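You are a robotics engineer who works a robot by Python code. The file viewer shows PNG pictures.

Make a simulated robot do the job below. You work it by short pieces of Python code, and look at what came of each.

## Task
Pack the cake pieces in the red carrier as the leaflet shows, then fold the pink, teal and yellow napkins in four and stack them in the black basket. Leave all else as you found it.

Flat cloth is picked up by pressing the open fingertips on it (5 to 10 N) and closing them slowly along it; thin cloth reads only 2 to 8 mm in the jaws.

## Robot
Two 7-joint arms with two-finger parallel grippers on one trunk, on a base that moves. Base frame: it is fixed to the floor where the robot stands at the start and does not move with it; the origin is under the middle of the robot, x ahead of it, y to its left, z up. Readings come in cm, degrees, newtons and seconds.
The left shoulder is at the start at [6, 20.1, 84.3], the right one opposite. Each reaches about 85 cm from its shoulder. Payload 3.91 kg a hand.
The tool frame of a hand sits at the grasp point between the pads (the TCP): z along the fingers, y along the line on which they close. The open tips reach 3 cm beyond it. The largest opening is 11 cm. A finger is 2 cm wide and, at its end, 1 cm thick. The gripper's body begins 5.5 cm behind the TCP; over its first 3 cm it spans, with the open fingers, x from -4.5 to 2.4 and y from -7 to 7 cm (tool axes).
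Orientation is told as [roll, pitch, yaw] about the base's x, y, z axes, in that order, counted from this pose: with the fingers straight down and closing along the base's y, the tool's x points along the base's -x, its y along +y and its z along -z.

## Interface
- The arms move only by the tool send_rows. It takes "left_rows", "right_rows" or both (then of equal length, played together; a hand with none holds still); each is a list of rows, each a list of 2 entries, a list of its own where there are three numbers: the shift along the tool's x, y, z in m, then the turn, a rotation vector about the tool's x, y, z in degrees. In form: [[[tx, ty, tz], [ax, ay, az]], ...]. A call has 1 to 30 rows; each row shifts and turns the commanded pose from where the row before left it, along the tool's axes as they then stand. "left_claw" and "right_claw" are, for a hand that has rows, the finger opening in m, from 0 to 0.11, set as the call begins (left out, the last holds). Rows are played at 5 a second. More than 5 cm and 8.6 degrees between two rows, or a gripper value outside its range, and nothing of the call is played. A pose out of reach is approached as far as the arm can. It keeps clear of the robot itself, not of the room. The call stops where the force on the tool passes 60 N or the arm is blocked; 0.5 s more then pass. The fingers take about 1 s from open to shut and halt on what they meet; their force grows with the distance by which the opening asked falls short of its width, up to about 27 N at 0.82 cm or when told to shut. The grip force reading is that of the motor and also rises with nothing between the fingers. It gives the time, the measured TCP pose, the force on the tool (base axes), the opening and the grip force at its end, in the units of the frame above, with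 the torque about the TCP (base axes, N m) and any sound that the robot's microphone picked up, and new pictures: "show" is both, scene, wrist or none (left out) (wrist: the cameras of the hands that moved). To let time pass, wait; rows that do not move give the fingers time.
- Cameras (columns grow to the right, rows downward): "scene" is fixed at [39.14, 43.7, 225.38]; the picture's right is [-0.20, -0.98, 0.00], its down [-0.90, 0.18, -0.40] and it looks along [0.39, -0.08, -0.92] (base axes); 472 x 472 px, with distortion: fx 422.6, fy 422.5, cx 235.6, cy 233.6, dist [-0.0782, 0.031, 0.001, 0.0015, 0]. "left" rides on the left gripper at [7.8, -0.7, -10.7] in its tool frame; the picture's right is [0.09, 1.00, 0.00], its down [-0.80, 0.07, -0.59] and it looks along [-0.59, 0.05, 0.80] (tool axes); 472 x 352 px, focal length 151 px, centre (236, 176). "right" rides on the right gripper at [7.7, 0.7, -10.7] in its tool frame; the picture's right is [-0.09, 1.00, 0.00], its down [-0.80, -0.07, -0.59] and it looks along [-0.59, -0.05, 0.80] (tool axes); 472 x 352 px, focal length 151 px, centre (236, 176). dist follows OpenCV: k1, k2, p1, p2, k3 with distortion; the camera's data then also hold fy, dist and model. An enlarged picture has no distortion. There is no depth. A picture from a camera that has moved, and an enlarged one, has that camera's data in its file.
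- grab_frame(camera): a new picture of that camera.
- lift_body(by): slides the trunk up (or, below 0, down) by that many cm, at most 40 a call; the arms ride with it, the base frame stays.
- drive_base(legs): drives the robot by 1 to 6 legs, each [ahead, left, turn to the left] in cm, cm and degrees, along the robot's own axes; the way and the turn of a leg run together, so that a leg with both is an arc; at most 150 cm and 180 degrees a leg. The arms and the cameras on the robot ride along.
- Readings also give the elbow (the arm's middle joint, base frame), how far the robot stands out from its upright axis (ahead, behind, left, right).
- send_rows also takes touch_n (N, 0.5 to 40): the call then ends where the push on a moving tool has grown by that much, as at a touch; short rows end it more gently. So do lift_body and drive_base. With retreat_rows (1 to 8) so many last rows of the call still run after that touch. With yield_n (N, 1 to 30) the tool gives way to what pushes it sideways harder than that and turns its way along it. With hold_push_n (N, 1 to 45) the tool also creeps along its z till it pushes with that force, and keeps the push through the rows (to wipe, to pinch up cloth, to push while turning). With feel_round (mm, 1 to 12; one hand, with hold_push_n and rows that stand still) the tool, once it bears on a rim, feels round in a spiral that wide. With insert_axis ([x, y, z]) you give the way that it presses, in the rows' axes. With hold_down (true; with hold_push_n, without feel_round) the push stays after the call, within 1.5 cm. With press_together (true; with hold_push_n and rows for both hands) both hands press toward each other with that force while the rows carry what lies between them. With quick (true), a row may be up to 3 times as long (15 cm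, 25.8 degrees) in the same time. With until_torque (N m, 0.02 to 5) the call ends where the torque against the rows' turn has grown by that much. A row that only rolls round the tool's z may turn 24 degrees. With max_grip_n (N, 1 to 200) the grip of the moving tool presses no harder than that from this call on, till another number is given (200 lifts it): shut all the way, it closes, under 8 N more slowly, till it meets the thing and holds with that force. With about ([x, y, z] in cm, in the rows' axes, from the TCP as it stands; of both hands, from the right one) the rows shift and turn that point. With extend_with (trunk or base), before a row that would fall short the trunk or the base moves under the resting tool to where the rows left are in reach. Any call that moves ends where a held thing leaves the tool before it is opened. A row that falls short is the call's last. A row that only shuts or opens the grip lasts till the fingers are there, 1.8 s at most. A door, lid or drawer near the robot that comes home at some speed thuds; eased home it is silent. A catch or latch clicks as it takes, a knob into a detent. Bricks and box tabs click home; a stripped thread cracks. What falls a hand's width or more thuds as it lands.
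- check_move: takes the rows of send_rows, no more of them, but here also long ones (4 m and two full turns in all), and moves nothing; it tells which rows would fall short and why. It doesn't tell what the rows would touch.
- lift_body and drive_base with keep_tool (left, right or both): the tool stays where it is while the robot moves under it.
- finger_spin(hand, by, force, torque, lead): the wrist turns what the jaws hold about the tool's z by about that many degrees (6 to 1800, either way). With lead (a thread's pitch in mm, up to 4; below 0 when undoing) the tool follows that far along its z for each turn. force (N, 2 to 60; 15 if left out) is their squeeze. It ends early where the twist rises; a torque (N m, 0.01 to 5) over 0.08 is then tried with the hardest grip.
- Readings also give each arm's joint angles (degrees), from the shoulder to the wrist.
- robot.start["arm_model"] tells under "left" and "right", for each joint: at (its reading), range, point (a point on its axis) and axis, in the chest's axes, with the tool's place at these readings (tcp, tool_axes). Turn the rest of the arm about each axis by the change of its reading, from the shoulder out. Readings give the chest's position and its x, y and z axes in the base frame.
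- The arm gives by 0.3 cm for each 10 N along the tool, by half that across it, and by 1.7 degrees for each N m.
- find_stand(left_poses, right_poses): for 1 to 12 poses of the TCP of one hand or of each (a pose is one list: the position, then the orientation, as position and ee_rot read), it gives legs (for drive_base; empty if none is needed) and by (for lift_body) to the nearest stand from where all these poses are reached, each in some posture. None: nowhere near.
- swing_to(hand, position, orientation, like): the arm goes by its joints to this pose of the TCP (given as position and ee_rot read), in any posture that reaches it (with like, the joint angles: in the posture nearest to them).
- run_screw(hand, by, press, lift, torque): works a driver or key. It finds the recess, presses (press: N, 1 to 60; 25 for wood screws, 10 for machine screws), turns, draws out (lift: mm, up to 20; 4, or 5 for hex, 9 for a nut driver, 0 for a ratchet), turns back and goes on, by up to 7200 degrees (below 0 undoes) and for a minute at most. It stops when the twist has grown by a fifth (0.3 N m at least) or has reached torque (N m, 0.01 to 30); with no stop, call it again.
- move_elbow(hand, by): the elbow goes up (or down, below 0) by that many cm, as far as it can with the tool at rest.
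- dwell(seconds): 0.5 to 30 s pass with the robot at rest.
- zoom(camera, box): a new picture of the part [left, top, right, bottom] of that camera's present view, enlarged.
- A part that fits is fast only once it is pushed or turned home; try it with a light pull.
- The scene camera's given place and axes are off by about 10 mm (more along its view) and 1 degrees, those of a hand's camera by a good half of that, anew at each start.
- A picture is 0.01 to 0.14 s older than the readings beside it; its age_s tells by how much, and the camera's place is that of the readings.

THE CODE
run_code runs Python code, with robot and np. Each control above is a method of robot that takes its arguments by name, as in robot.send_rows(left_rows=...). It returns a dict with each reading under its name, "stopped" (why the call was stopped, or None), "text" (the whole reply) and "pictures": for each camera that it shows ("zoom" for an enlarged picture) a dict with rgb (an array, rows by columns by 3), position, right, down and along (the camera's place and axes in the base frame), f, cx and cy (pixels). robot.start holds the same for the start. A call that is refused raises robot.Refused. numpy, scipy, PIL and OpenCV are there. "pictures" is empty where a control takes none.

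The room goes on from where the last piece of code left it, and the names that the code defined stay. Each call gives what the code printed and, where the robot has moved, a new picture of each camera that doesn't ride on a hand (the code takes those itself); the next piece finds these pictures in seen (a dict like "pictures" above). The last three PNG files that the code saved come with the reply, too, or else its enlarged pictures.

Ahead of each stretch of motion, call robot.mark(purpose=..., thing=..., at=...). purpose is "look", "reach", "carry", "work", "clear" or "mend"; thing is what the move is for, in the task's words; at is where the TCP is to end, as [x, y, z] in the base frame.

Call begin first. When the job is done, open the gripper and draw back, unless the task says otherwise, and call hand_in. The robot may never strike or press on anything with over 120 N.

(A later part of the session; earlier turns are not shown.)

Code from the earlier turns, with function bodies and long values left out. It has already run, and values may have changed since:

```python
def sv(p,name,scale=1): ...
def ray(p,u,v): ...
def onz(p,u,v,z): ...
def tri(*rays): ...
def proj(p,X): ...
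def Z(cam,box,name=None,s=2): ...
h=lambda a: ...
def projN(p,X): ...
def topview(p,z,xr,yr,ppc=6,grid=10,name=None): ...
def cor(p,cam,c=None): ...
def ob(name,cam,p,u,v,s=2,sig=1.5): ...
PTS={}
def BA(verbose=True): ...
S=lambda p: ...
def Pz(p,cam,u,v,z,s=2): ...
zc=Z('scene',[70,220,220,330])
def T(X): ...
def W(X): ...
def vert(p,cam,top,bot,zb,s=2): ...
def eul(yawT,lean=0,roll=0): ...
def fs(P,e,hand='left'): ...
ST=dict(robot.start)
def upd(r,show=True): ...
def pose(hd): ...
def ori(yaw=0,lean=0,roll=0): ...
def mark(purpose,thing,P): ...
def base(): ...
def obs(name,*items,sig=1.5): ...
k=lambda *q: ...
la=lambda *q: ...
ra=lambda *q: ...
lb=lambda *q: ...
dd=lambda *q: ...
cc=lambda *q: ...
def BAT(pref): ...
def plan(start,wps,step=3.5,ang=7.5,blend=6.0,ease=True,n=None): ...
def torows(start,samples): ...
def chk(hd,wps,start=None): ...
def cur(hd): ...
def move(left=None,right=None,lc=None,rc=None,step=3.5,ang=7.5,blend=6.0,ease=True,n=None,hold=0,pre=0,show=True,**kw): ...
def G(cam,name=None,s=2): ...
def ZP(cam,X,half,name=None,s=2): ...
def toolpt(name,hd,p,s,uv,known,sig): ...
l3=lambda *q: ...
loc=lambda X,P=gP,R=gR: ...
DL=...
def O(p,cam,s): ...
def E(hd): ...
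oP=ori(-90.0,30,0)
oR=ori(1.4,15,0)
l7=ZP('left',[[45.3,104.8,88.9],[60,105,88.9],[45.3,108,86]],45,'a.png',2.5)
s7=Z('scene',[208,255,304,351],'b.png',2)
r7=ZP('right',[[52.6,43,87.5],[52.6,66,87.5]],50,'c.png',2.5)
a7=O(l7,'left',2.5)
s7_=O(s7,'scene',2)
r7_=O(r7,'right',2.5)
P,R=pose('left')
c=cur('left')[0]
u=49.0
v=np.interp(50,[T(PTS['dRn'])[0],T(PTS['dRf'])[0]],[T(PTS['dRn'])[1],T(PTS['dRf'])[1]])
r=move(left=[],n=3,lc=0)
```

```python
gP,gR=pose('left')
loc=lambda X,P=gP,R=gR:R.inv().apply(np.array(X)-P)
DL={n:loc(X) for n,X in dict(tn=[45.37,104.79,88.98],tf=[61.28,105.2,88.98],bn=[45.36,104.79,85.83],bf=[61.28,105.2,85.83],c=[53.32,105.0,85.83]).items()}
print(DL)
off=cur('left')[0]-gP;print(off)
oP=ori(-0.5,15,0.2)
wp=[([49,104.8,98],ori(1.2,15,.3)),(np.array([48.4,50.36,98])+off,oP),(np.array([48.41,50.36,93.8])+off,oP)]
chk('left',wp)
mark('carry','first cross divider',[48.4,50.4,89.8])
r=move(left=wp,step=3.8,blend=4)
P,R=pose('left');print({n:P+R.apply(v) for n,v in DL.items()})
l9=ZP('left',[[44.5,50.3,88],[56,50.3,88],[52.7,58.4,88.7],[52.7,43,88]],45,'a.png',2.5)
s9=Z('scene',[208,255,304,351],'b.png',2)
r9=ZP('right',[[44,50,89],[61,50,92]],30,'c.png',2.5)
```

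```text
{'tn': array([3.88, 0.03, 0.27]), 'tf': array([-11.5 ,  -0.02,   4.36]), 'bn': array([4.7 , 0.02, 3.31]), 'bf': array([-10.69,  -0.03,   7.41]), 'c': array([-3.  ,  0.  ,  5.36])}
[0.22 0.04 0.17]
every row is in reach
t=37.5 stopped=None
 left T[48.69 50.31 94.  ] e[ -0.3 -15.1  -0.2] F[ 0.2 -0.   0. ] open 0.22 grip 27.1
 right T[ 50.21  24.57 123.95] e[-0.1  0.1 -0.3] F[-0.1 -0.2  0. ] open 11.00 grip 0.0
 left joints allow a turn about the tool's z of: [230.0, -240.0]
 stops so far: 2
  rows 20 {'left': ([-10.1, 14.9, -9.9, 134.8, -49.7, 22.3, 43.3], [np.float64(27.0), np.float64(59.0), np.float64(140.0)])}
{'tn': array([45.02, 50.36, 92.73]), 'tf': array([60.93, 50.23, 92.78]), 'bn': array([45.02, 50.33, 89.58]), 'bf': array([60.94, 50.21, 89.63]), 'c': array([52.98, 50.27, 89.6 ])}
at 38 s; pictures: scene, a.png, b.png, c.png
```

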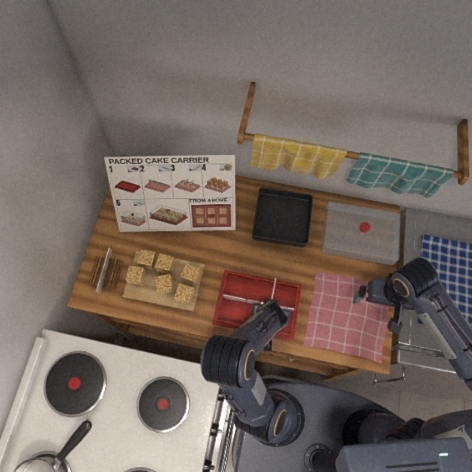

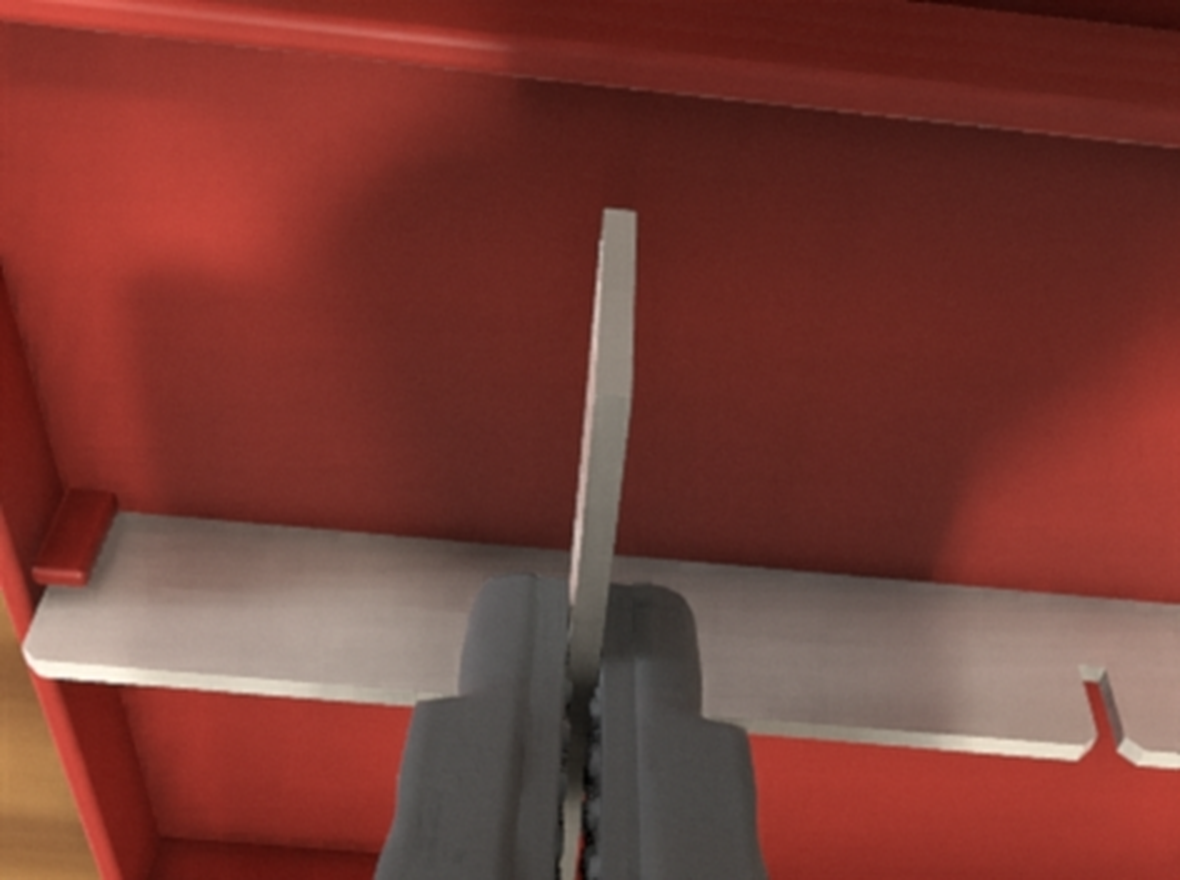

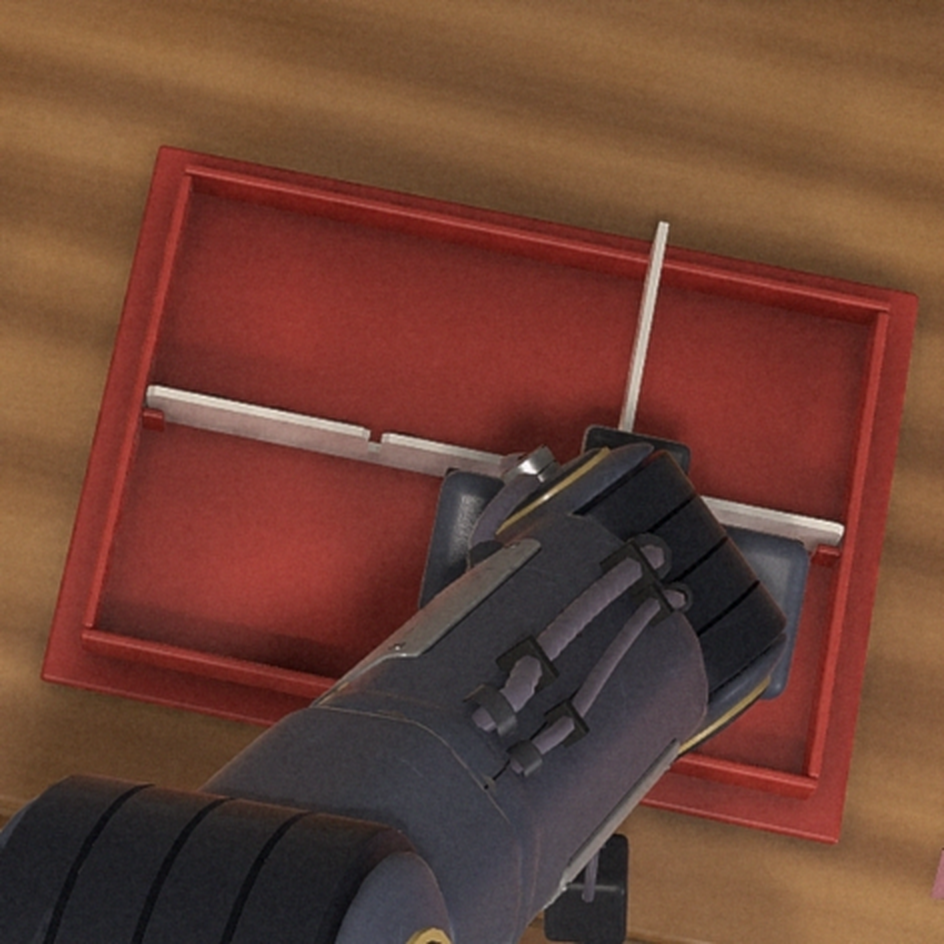

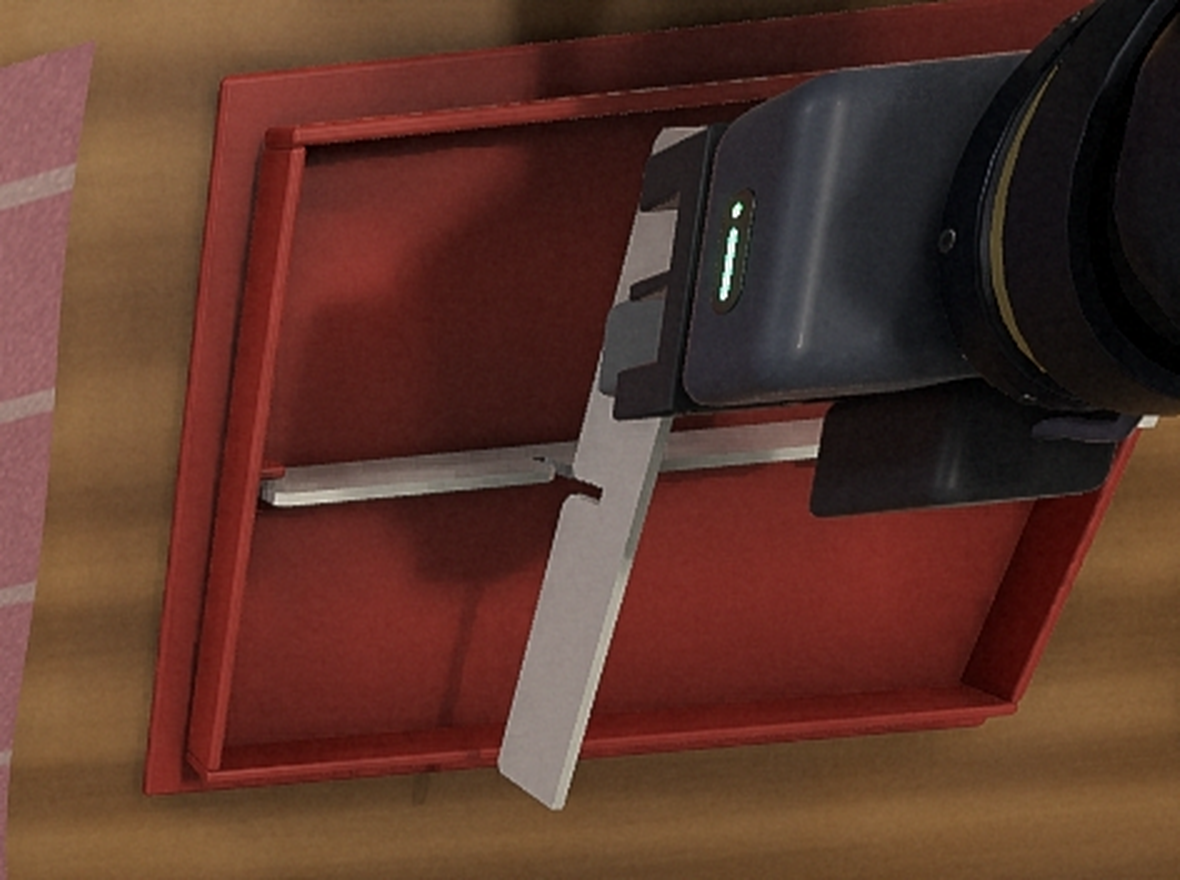

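```python
a9=O(l9,'left',2.5);s9_=O(s9,'scene',2);r9_=O(r9,'right',2.5)
obs('n1',a9(1105,758),sig=2);obs('rRn',a9(84,578),sig=3)
obs('xtf',s9_(663,223),r9_(560,808));obs('xbn',a9(604,210),r9_(661,129),sig=2)
BAT(['n','x','rR'])
zb=T(PTS['xbn'])[2]
print('notch',T(Pz(r9,'right',569,486,zb,2.5)),'far bottom',T(Pz(r9,'right',498,768,zb,2.5)))
```

```text
scene [-0.88 -0.4  -0.82 -0.75  0.55  0.09] sd [0.4  0.33 0.16 0.13 0.16 0.07]
left [ 0.29  0.46 -0.19 -0.16  0.57 -0.15] sd [0.04 0.12 0.07 0.09 0.09 0.07]
right [0.15 0.03 0.46 0.53 0.74 0.17] sd [0.13 0.14 0.17 0.1  0.18 0.1 ]
{'table': np.float64(85.0956815667221), 'flange': np.float64(85.3277933952025), 'wall': np.float64(87.77756718825364), 'dtop': np.float64(88.97930931397285), 'rib': np.float64(87.48519901663977)} [0.13 0.14 0.13 0.13 0.14]
n1 [52.73 58.33 88.97] [1.6, 1.8, 1.6]
n2 [52.71 50.35 88.75] [0.1, 0.0]
rRf [53.07 43.09 87.44] [1.4, 1.3, 1.3]
rRn [52.24 43.04 87.49] [1.2, 0.3, 0.9, 1.0, 1.0, 0.6]
xbn [44.95 50.18 89.74] [0.3, 0.7]
xtf [60.75 50.28 92.99] [0.2, 0.2]
notch [52.85 50.05 89.74] far bottom [60.71 50.02 89.74]
at 38 s; pictures: none, as the robot has not moved
```

```python
c=cur('left')[0]
mark('work','first cross divider',[48.5,50.35,89.8])
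r=move(left=[(c+[-0.19,0.03,-0.6],oP),(c+[-0.19,0.03,-4.8],oP)],n=10,ease=False,blend=0.1,touch_n=4)
P,R=pose('left');print({n:P+R.apply(v) for n,v in DL.items()},r['left_wrist_torque'])
l9=ZP('left',[[44.5,50.3,88],[56,50.3,88],[52.7,58.4,88.7],[52.7,43,88]],45,'a.png',2)
r9=ZP('right',[[44,50,89],[61,50,92]],30,'c.png',2)
```

```text
t=40.0 stopped=stopped in row 10 (left hand): the force on the tool changed by as much as was asked; the commanded pose now lies on the row's line, as far along as the tool got
 left T[48.42 50.39 90.14] e[ -0.2 -15.   -0.2] F[ 0.1  0.  -0.2] open 0.22 grip 26.7
 right T[ 50.21  24.56 123.94] e[-0.1  0.1 -0.3] F[-0.2 -0.5  0. ] open 11.00 grip 0.2
 left joints allow a turn about the tool's z of: [240.0, -250.0]
 stops so far: 2
 stopped in row 10 (left hand): the force on the tool changed by as much as was asked; the commanded pose now lies on the row's line, as far along as the tool got
  rows 10 {'left': ([-16.1, 23.6, -20.7, 136.4, -64.8, 11.6, 58.4], [np.float64(32.0), np.float64(56.0), np.float64(139.0)])}
{'tn': array([44.74, 50.44, 88.87]), 'tf': array([60.66, 50.32, 88.9 ]), 'bn': array([44.74, 50.42, 85.72]), 'bf': array([60.66, 50.3 , 85.75]), 'c': array([52.7 , 50.36, 85.74])} [-0.01, 0.01, 0.0]
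at 40 s; pictures: scene, a.png, c.png
```

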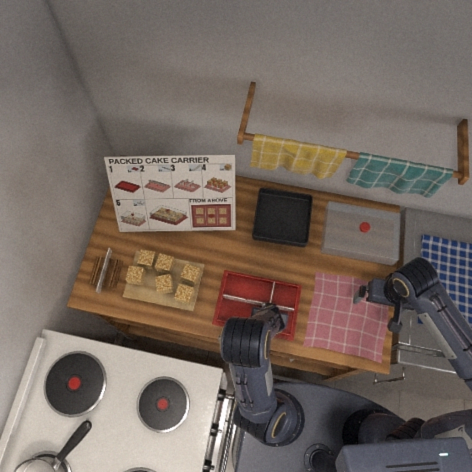

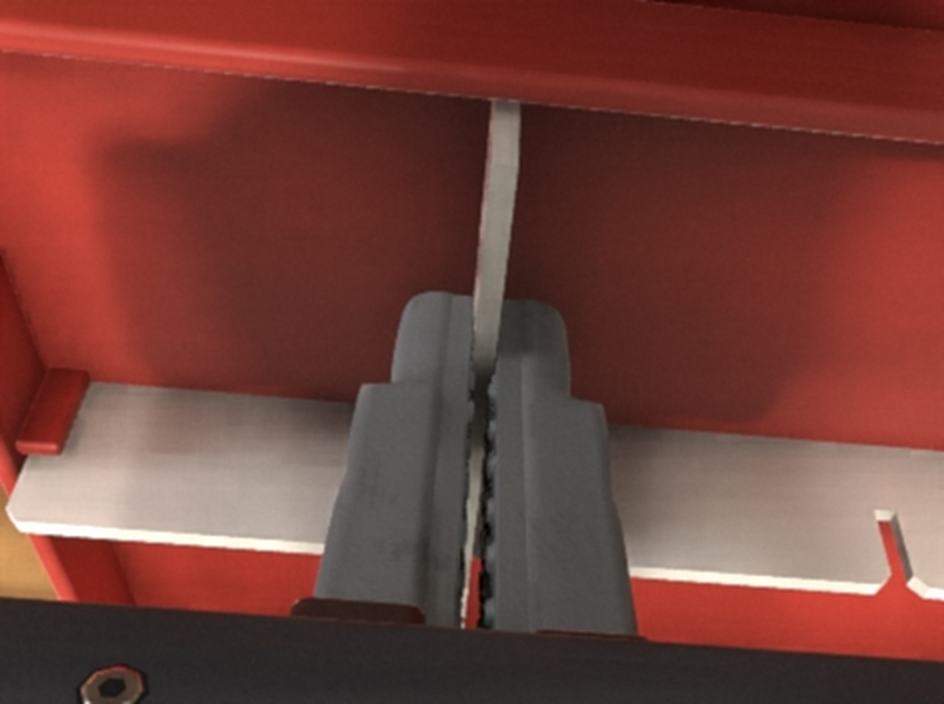

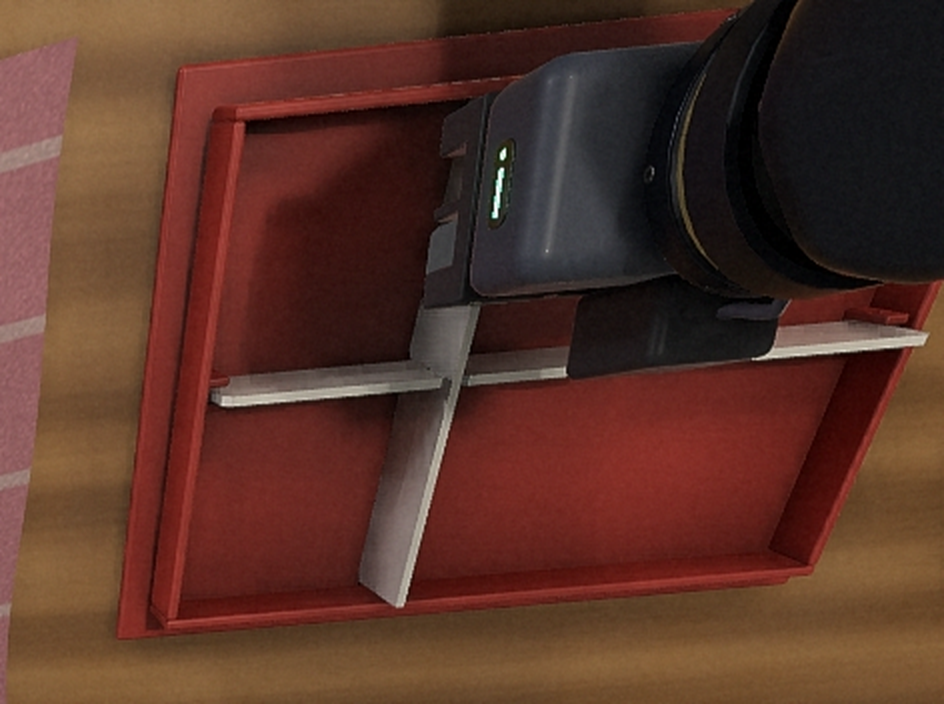

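```python
mark('clear','first cross divider',[47.5,50.4,96])
r=move(left=[],n=2,lc=2.0,show=False)
oM=ori(1.1,20,0.3)
mark('reach','second cross divider',[48.8,108.27,90.2])
r=move(left=[([47.5,50.4,98],oP),([47,100,99],oM),([47.3,108.25,97],oM),([47.9,108.25,93.6],oM)],blend=4,step=4)
l10=ZP('left',[[45.3,108.2,88.9],[60,108.5,88.9],[45.3,108,86]],45,'a.png',2.5)
s10=Z('scene',[208,255,304,351],'b.png',2)
```

```text
t=46.1 stopped=None
 left T[ 47.8  108.19  93.71] e[  0.3 -19.9   1.2] F[ 0.1 -0.1  0.2] open 2.02 grip 0.1
 right T[ 50.21  24.65 123.95] e[-0.1  0.1 -0.3] F[ 0.1 -0.4  0.1] open 11.00 grip 0.1
 left joints allow a turn about the tool's z of: [100.0, -250.0]
 stops so far: 2
  rows 20 {'left': ([63.2, 53.6, -19.1, 28.8, 28.9, 73.5, -75.3], [np.float64(31.0), np.float64(79.0), np.float64(119.0)])}
at 46 s; pictures: scene, a.png, b.png
```

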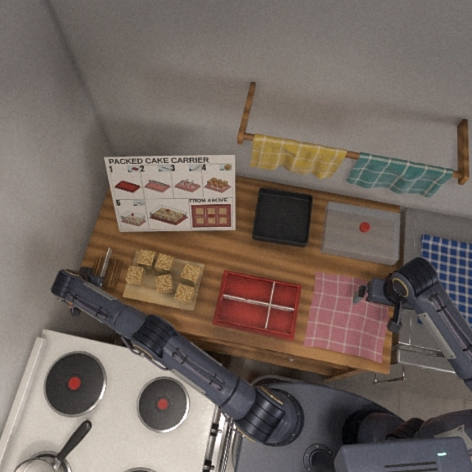

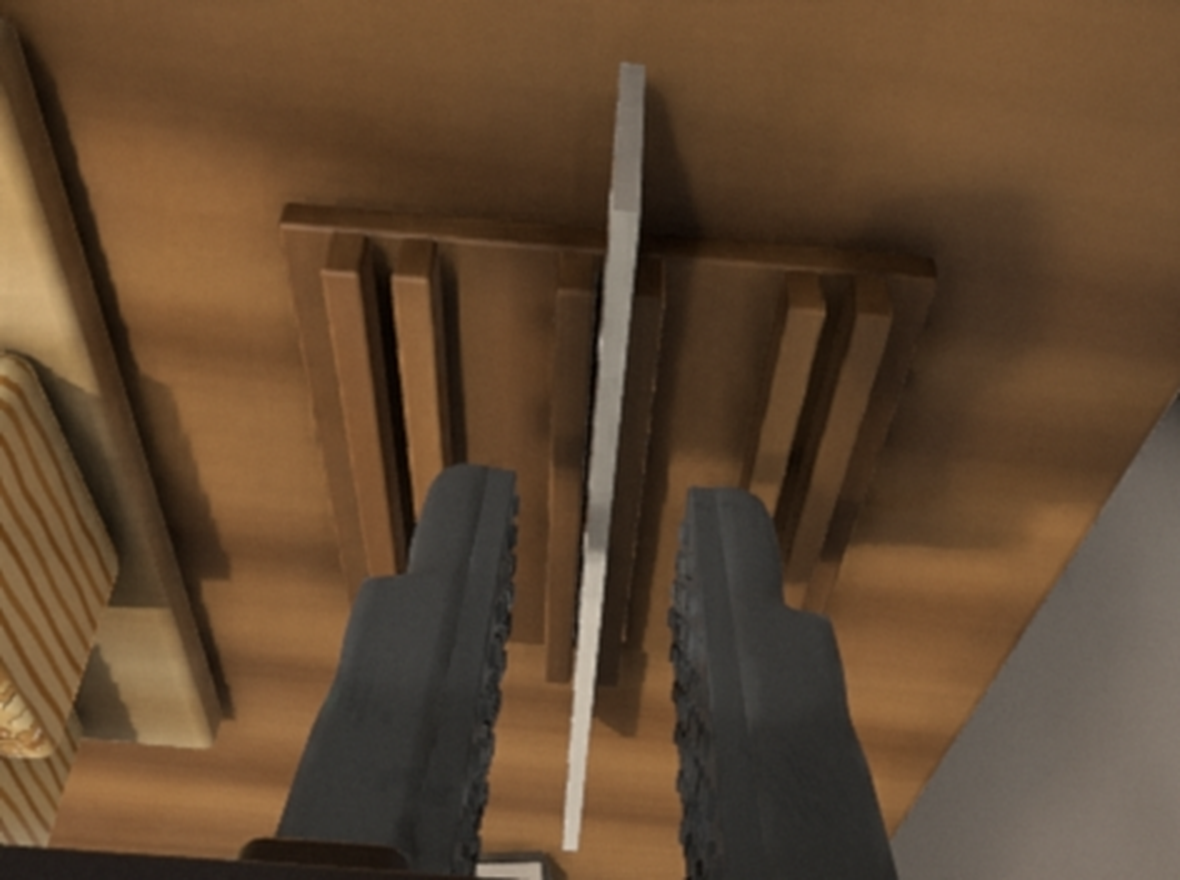

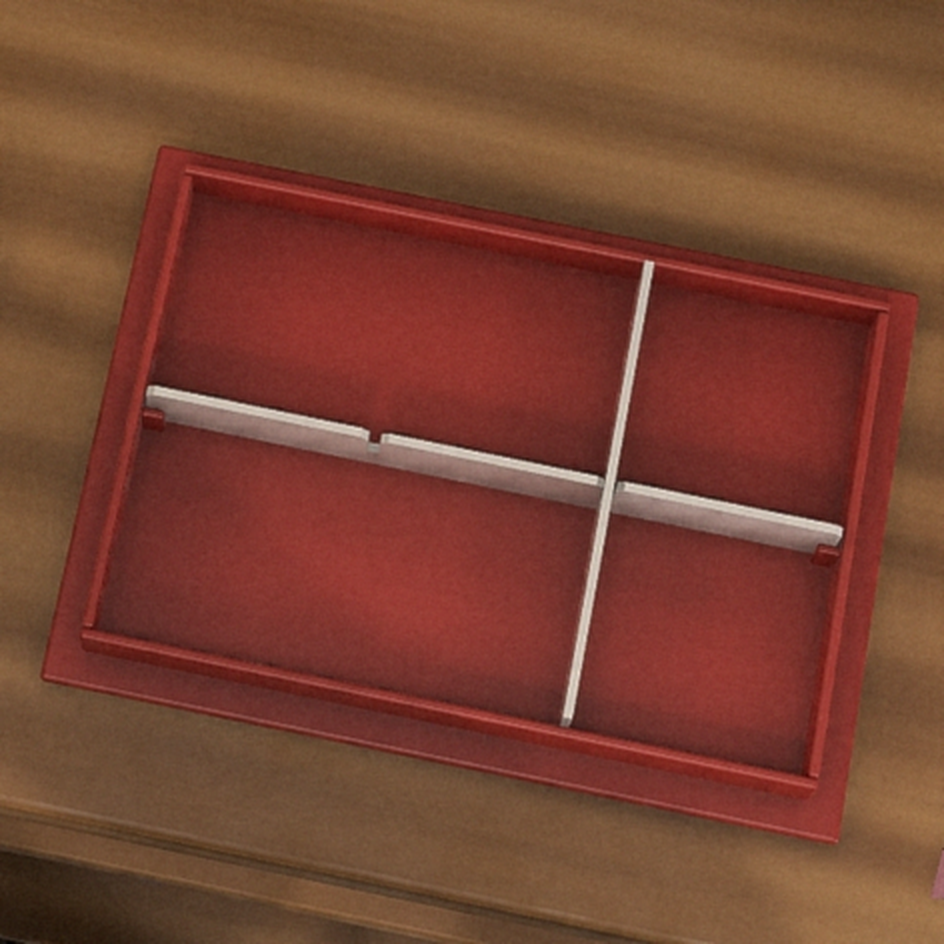

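```python
P,R=pose('left');c=cur('left')[0]
r=move(left=[(np.array([48.8,108.29,90.2])+(c-P),oM)],step=2,show=False)
r=move(left=[],n=3,lc=0)
gP,gR=pose('left')
loc=lambda X,P=gP,R=gR:R.inv().apply(np.array(X)-P)
DL={n:loc(X) for n,X in dict(tn=[45.29,108.2,88.98],tf=[61.19,108.58,88.98],bn=[45.28,108.2,85.83],bf=[61.19,108.58,85.83],c=[53.24,108.39,85.83]).items()}
print(DL)
assert 0.12<ST['left_opening']<0.35
oP=ori(-0.6,20,0.3)
tu=52.72-(53.24-gP[0])
wp=[([48.6,108.2,98],oM),([tu,58.46,98],oP),([tu,58.46,93.7],oP)]
mark('carry','second cross divider',[tu,58.4,90])
r=move(left=wp,step=3.8,blend=4)
P,R=pose('left');print({n:P+R.apply(v) for n,v in DL.items()})
l9=ZP('left',[[44.5,58.3,88],[56,58.3,88],[52.7,66,88.7],[52.7,50,88]],45,'a.png',2.5)
s9=Z('scene',[208,255,304,351],'b.png',2)
r9=ZP('right',[[44,58,89],[61,58,92]],30,'c.png',2.5)
```

```text
t=48.3 stopped=None
 left T[ 48.85 108.34  90.23] e[  0.2 -19.8   1.3] F[0.4 0.4 0.3] open 0.22 grip 26.6
 right T[ 50.21  24.66 123.95] e[-0.1  0.1 -0.3] F[-0.  -0.4 -0.1] open 11.00 grip 0.1
 left_mean force: [0.31, 0.14, 0.26]
 right_mean force: [-0.15, -0.37, -0.02]
 left joints allow a turn about the tool's z of: [100.0, -250.0]
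 stops so far: 2
  rows 3 {'left': ([63.4, 58.2, -18.5, 26.0, 28.9, 71.6, -74.8], [np.float64(32.0), np.float64(79.0), np.float64(116.0)])}
{'tn': array([ 3.78, -0.06, -0.03]), 'tf': array([-11.19,  -0.06,   5.36]), 'bn': array([ 4.85, -0.07,  2.93]), 'bf': array([-10.12,  -0.07,   8.32]), 'c': array([-2.64, -0.07,  5.63])}
t=53.3 stopped=None
 left T[48.28 58.5  93.69] e[  0.3 -19.9  -0.6] F[0.1 0.1 0. ] open 0.22 grip 26.8
 right T[ 50.22  24.6  123.94] e[-0.1  0.1 -0.3] F[-0.  -0.4 -0.2] open 11.00 grip 0.0
 left joints allow a turn about the tool's z of: [210.0, -260.0]
 stops so far: 2
  rows 19 {'left': ([-0.4, 10.1, -19.9, 135.5, -41.8, 12.3, 16.9], [np.float64(25.0), np.float64(60.0), np.float64(140.0)])}
{'tn': array([44.72, 58.47, 92.43]), 'tf': array([60.62, 58.34, 92.46]), 'bn': array([44.72, 58.48, 89.28]), 'bf': array([60.63, 58.34, 89.31]), 'c': array([52.68, 58.41, 89.3 ])}
at 53 s; pictures: scene, a.png, b.png, c.png
```

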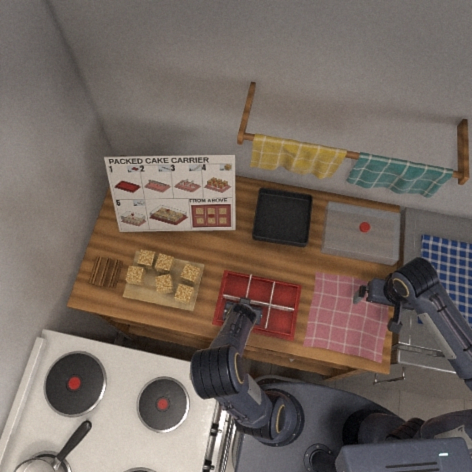

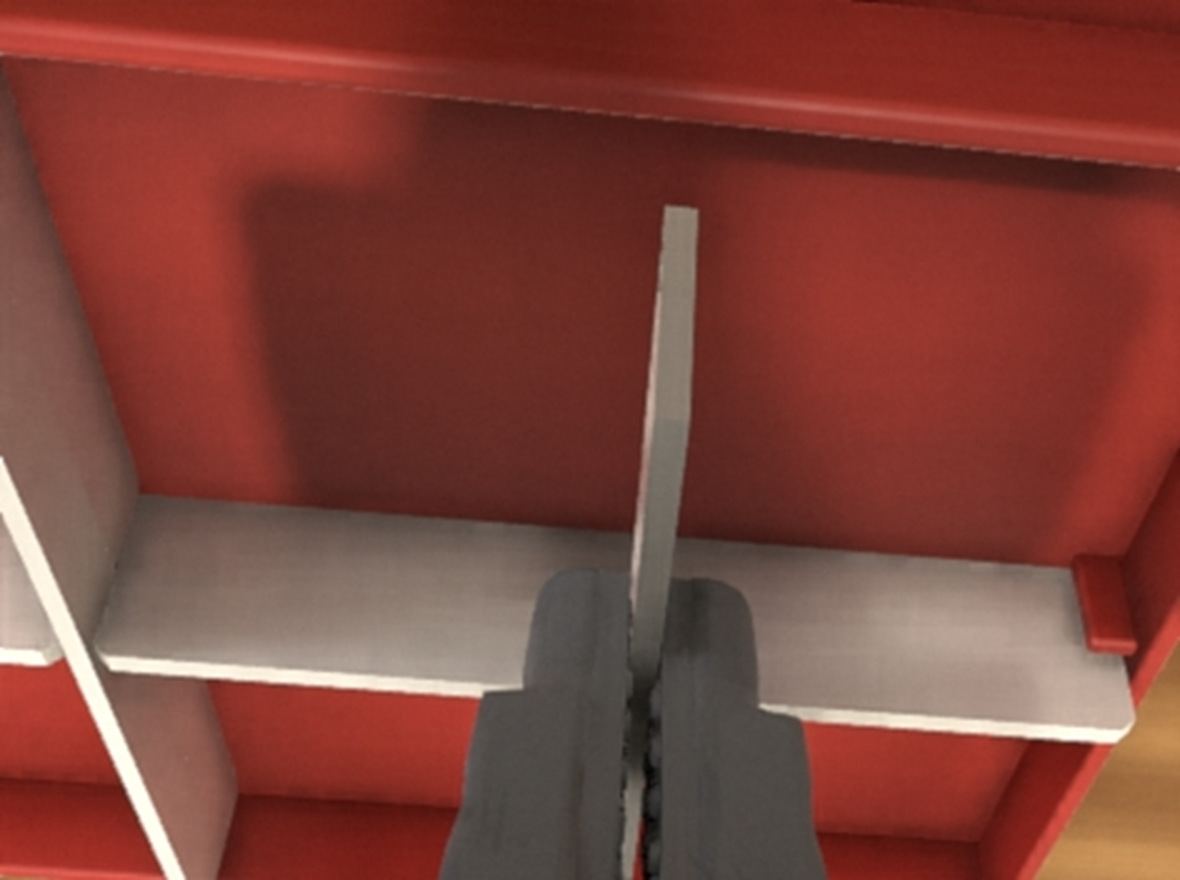

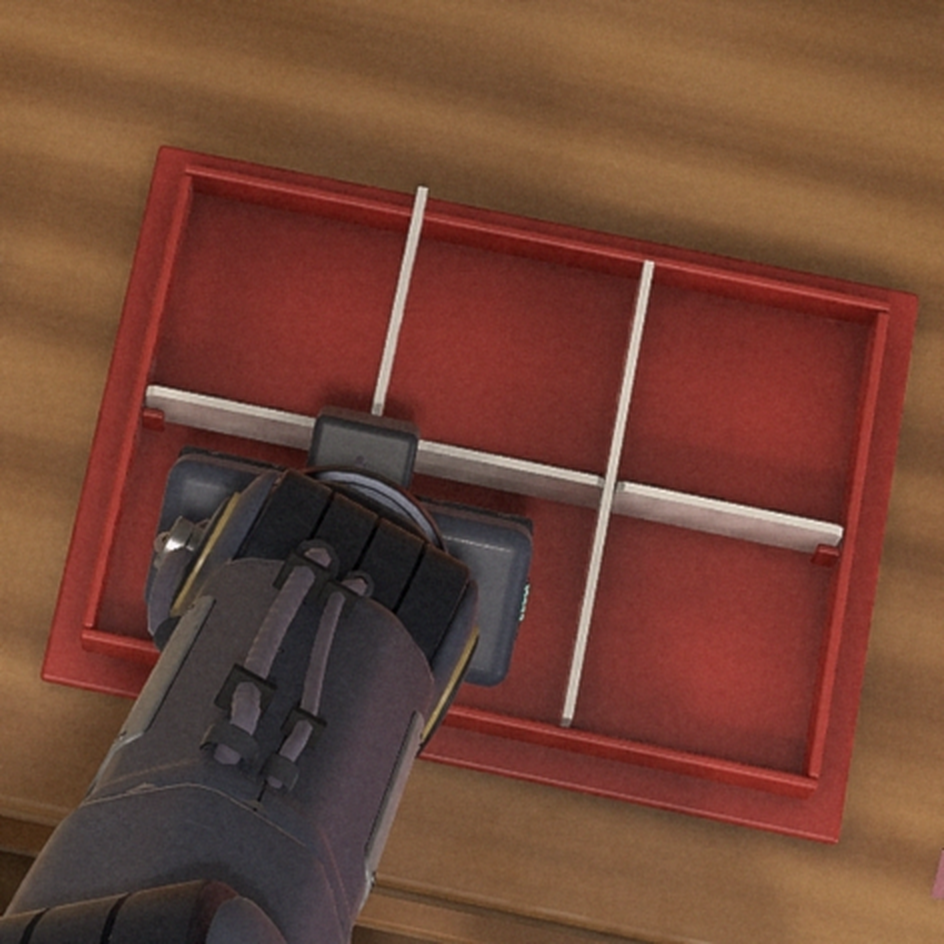

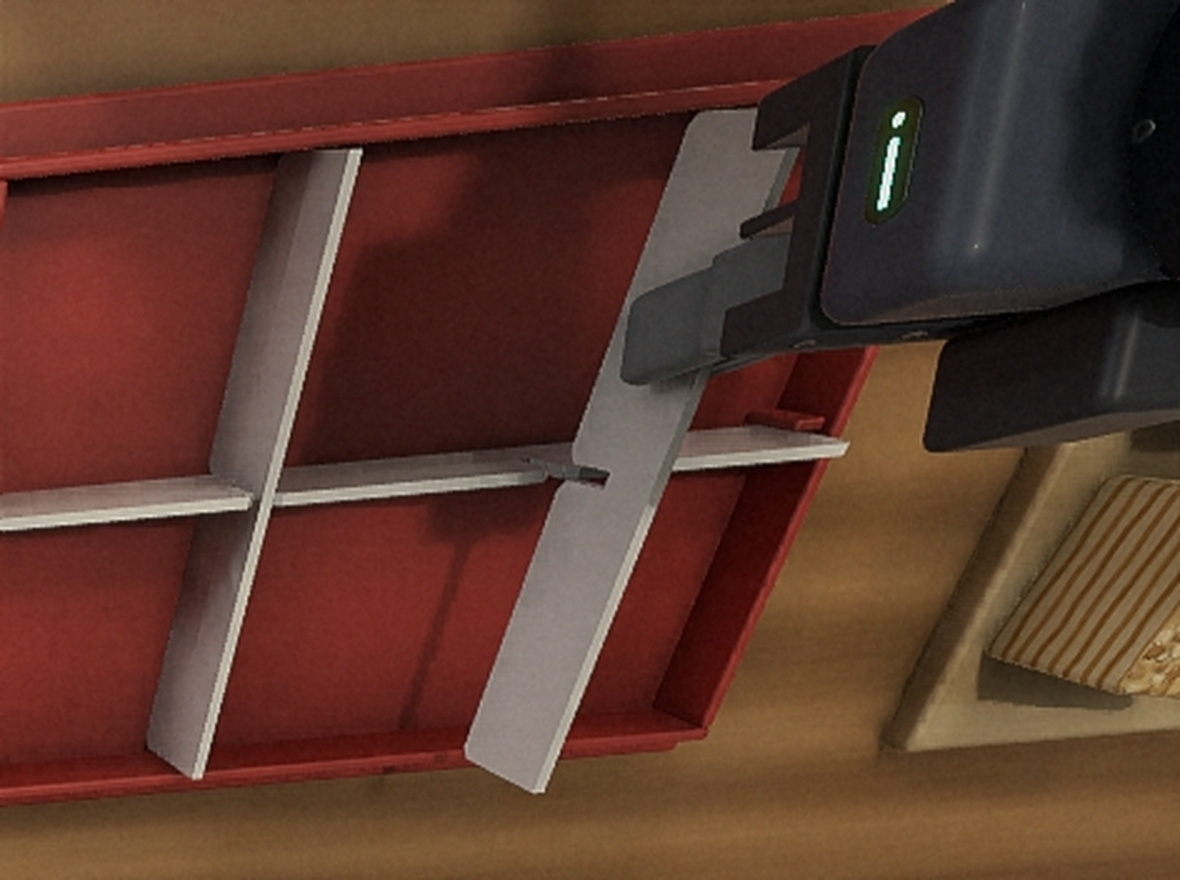

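```python
def TRI(*it):
    X,e=tri(*[ray(cor(p,cam),(q[0]+.5)/s-.5,(q[1]+.5)/s-.5) for cam,p,s,q in it]);return T(X),np.round(e,2)
a9=O(l9,'left',2.5);s9_=O(s9,'scene',2);r9_=O(r9,'right',2.5)
tf=TRI(s9_(423,188),r9_(541,793));bn=TRI(a9(666,206),r9_(694,113));print(tf,bn)
print('first',TRI(s9_(649,262),r9_(199,777)),TRI(s9_(567,719),r9_(357,150)))
mid=(tf[0]+bn[0]+[0,.15,0])/2;print(mid)
dv=58.42-mid[1];du=52.68-mid[0];print(du,dv)
assert abs(du)<.25 and abs(dv)<.25
c=cur('left')[0]
mark('work','second cross divider',[tu,58.45,90])
r=move(left=[(c+[du*.5+.03,dv*.5,-0.4],oP),(c+[du*.5+.03,dv*.5,-4.4],oP)],n=9,ease=False,blend=0.1,touch_n=4)
P,R=pose('left');print({n:P+R.apply(v) for n,v in DL.items()},r['left_wrist_torque'])
r9=ZP('right',[[44,58,89],[61,58,92]],30,'c.png',2)
zc2=Z('scene',[115,235,215,335],'a.png',2.5)
```

```text
(array([60.47, 58.41, 92.67]), array([0.02, 0.02])) (array([44.67, 58.4 , 89.29]), array([0.02, 0.02]))
first (array([60.5 , 50.35, 89.07]), array([0.01, 0.01])) (array([44.64, 50.49, 88.95]), array([0.05, 0.05]))
[52.57 58.48 90.98]
0.11253099913918163 -0.059517352045943994
t=55.6 stopped=stopped in row 9 (left hand): the force on the tool changed by as much as was asked; the commanded pose now lies on the row's line, as far along as the tool got
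 left T[48.32 58.52 90.12] e[  0.4 -19.9  -0.6] F[ 0.4  0.2 -0.2] open 0.22 grip 27.1
 right T[ 50.22  24.59 123.94] e[-0.1  0.1 -0.3] F[-0.1 -0.6 -0.1] open 11.00 grip 0.0
 left joints allow a turn about the tool's z of: [230.0, -360.0]
 stops so far: 2
 stopped in row 9 (left hand): the force on the tool changed by as much as was asked; the commanded pose now lies on the row's line, as far along as the tool got
  rows 9 {'left': ([-6.9, 19.5, -31.2, 136.2, -48.1, 1.0, 23.6], [np.float64(30.0), np.float64(58.0), np.float64(139.0)])}
{'tn': array([44.76, 58.5 , 88.86]), 'tf': array([60.67, 58.37, 88.89]), 'bn': array([44.76, 58.51, 85.71]), 'bf': array([60.67, 58.38, 85.74]), 'c': array([52.72, 58.45, 85.73])} [0.0, 0.03, -0.01]
at 56 s; pictures: scene, c.png, a.png
```

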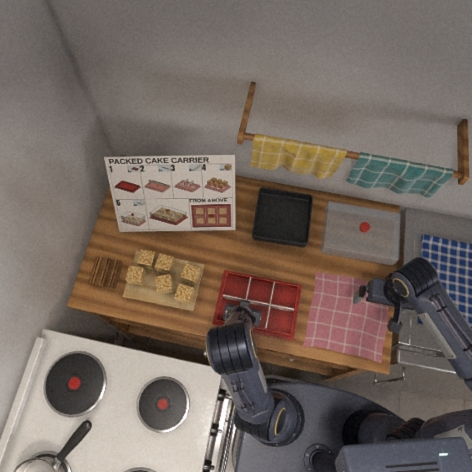

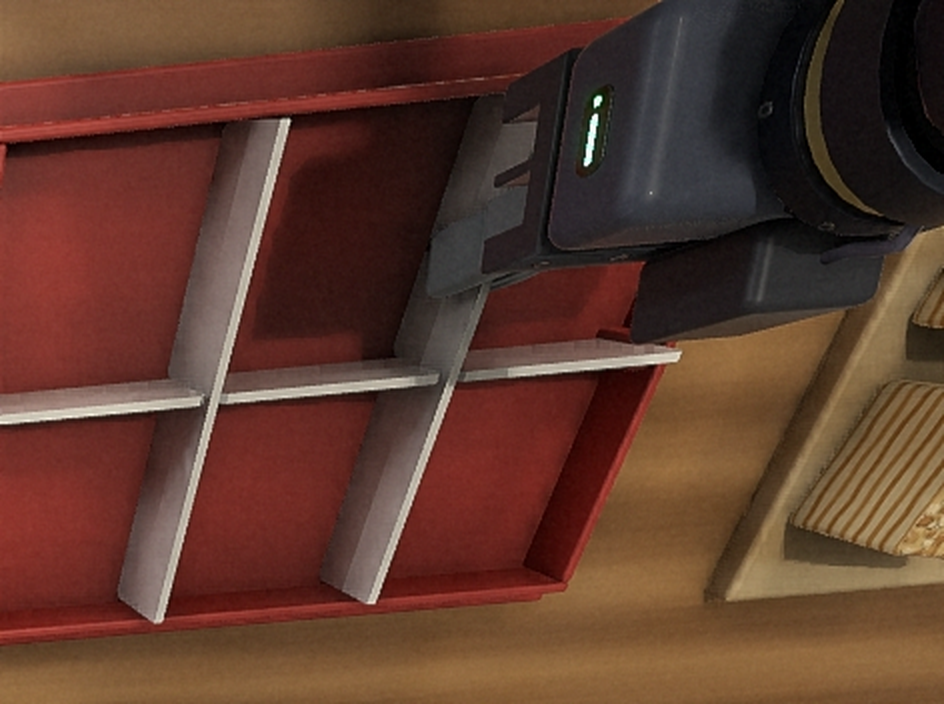

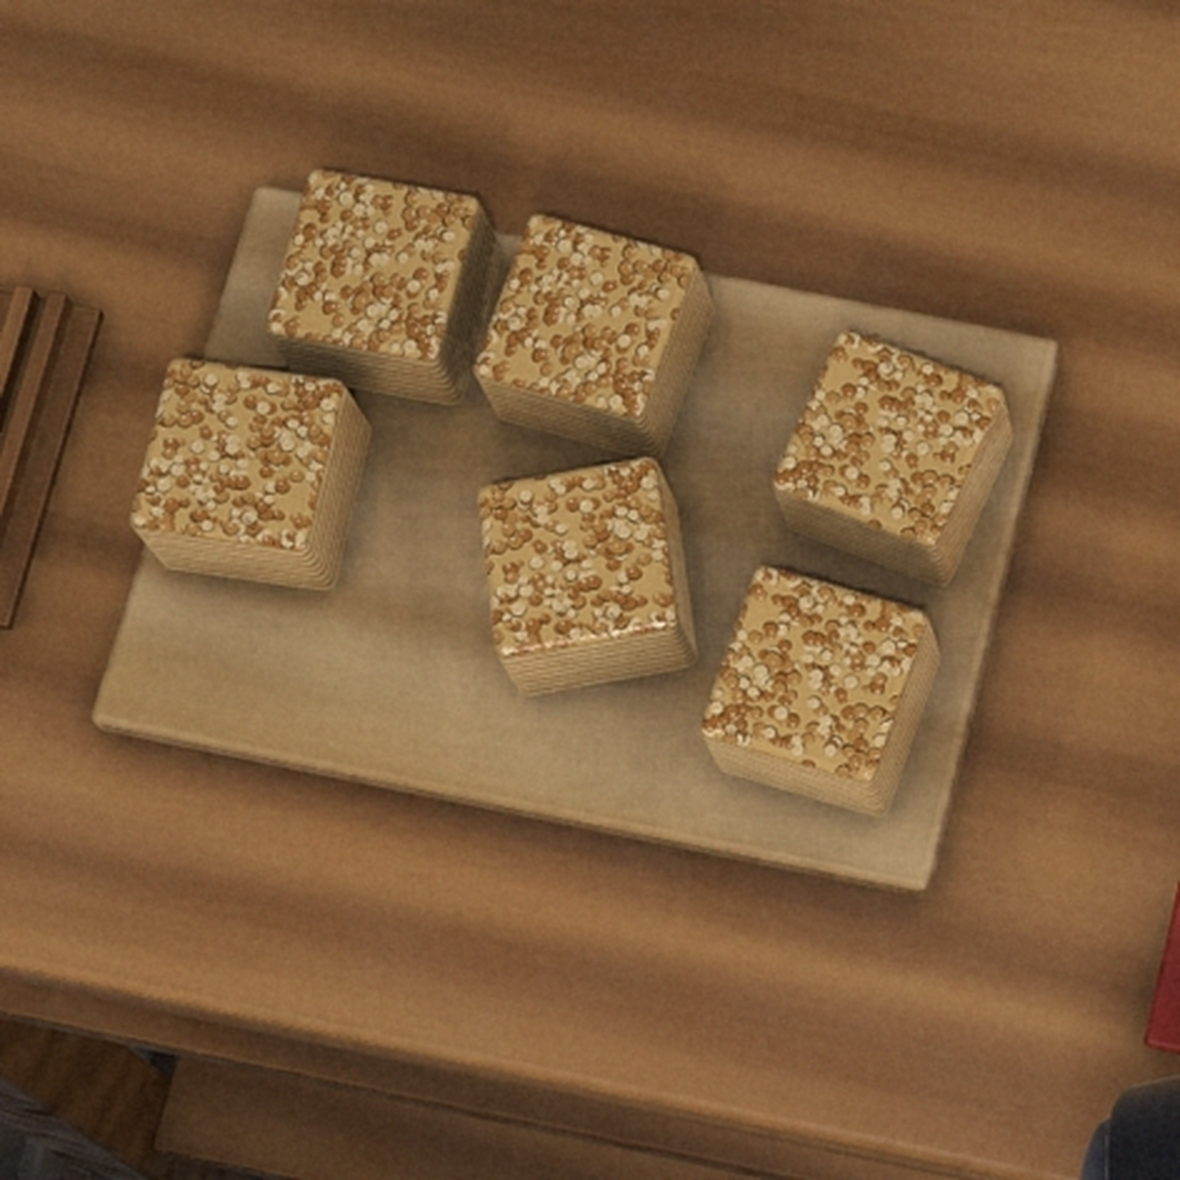

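```python
z2=O(zc2,'scene',2.5)
for a,b in [((303,552),(163,426)),((129,528),(321,431)),((172,356),(248,596)),((345,379),(104,593))]: print(TRI(z2(*a),lb(*b)))
print('bottom',TRI(z2(331,591),lb(104,407)),TRI(z2(373,431),lb(48,562)))
CK=dict(A=[(172,356),(345,379),(303,552),(129,528)],B=[(314,167),(480,194),(436,363),(267,336)],C=[(535,211),(700,254),(641,419),(473,373)],D=[(476,486),(657,454),(680,628),(497,658)],E=[(843,328),(1005,386),(937,548),(773,487)],F=[(760,563),(928,606),(872,783),(699,733)])
ztop=TRI(z2(303,552),lb(163,426))[0][2]
def sq(Q):
    Q=np.array(Q);c=Q.mean(0);f=(Q[0]+Q[1]-Q[2]-Q[3])/2;l=(Q[0]+Q[3]-Q[1]-Q[2])/2
    yaw=(np.degrees(np.arctan2(f[1],f[0]))+np.degrees(np.arctan2(-l[0],l[1])))/2
    return c,yaw,np.linalg.norm(f),np.linalg.norm(l)
CP={}
for n,q in CK.items():
    CP[n]=sq([T(Pz(zc2,'scene',*a,ztop,2.5)) for a in q]);print(n,CP[n])
print('leaflet',[T(Pz(zc,'scene',*a,85.2)) for a in [(318,200),(944,191)]])
```

```text
(array([51.19, 94.3 , 90.05]), array([0.01, 0.01]))
(array([50.8 , 99.24, 90.49]), array([0.01, 0.01]))
(array([55.88, 99.42, 90.87]), array([0., 0.]))
(array([56.23, 94.35, 90.84]), array([0.02, 0.02]))
bottom (array([51.08, 94.16, 86.48]), array([0.01, 0.01])) (array([56.04, 94.24, 86.87]), array([0.12, 0.12]))
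A (array([53.65, 96.98, 90.05]), np.float64(3.321993436233285), np.float64(5.2338787537959846), np.float64(5.100625636057169))
B (array([59.99, 94.71, 90.05]), np.float64(1.7199824882992494), np.float64(5.3144049683901295), np.float64(5.02877483465007))
C (array([59.76, 88.21, 90.05]), np.float64(-4.319532792778827), np.float64(5.229760918250532), np.float64(5.1187461075274925))
D (array([52.64, 86.59, 90.05]), np.float64(21.776652686858903), np.float64(5.1991002434204505), np.float64(5.218099707231036))
E (array([57.86, 78.7 , 90.05]), np.float64(-9.059565847864318), np.float64(5.161943560337625), np.float64(5.098531121447216))
F (array([50.72, 79.13, 90.05]), np.float64(-4.204247064094195), np.float64(5.232716577224614), np.float64(5.069503511116771))
leaflet [array([ 69.07, 108.41,  85.2 ]), array([76.94, 72.63, 85.2 ])]
at 56 s; pictures: none, as the robot has not moved
```

```python
ztop=90.55
for n,q in CK.items(): CP[n]=sq([T(Pz(zc2,'scene',*a,ztop,2.5)) for a in q])
mark('clear','second cross divider',[47.5,58.5,95])
r=move(left=[],n=2,lc=2.0,show=False)
r=move(left=[([47.6,58.5,93.5],oP)],n=2,ease=False,show=False) if False else None
c,y,_,_=CP['E'];oE=ori(y,0,0)
mark('reach','cake piece 1',[c[0],c[1],91.5])
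r=move(left=[([47.6,58.5,97.5],oP),([c[0],c[1],98],oE)],blend=3,step=3.5,show=False)
r=move(left=[([c[0],c[1],95.0],oE)],lc=7.0,n=3)
l11=G('left','a.png',2.5)
s11=Z('scene',[208,255,304,351],'b.png',2)
```

```text
t=60.9 stopped=None
 left T[57.73 78.5  95.05] e[-0.1 -0.3 -9. ] F[0.3 0.  0.3] open 6.98 grip 0.1
 right T[ 50.2   24.64 123.95] e[-0.1  0.1 -0.3] F[-0.1 -0.3  0. ] open 11.00 grip 0.1
 left joints allow a turn about the tool's z of: [150.0, -250.0]
 stops so far: 2
  rows 3 {'left': ([24.2, 31.3, -13.7, 81.7, -10.8, 56.2, -39.0], [np.float64(35.0), np.float64(66.0), np.float64(133.0)])}
at 61 s; pictures: scene, a.png, b.png
```

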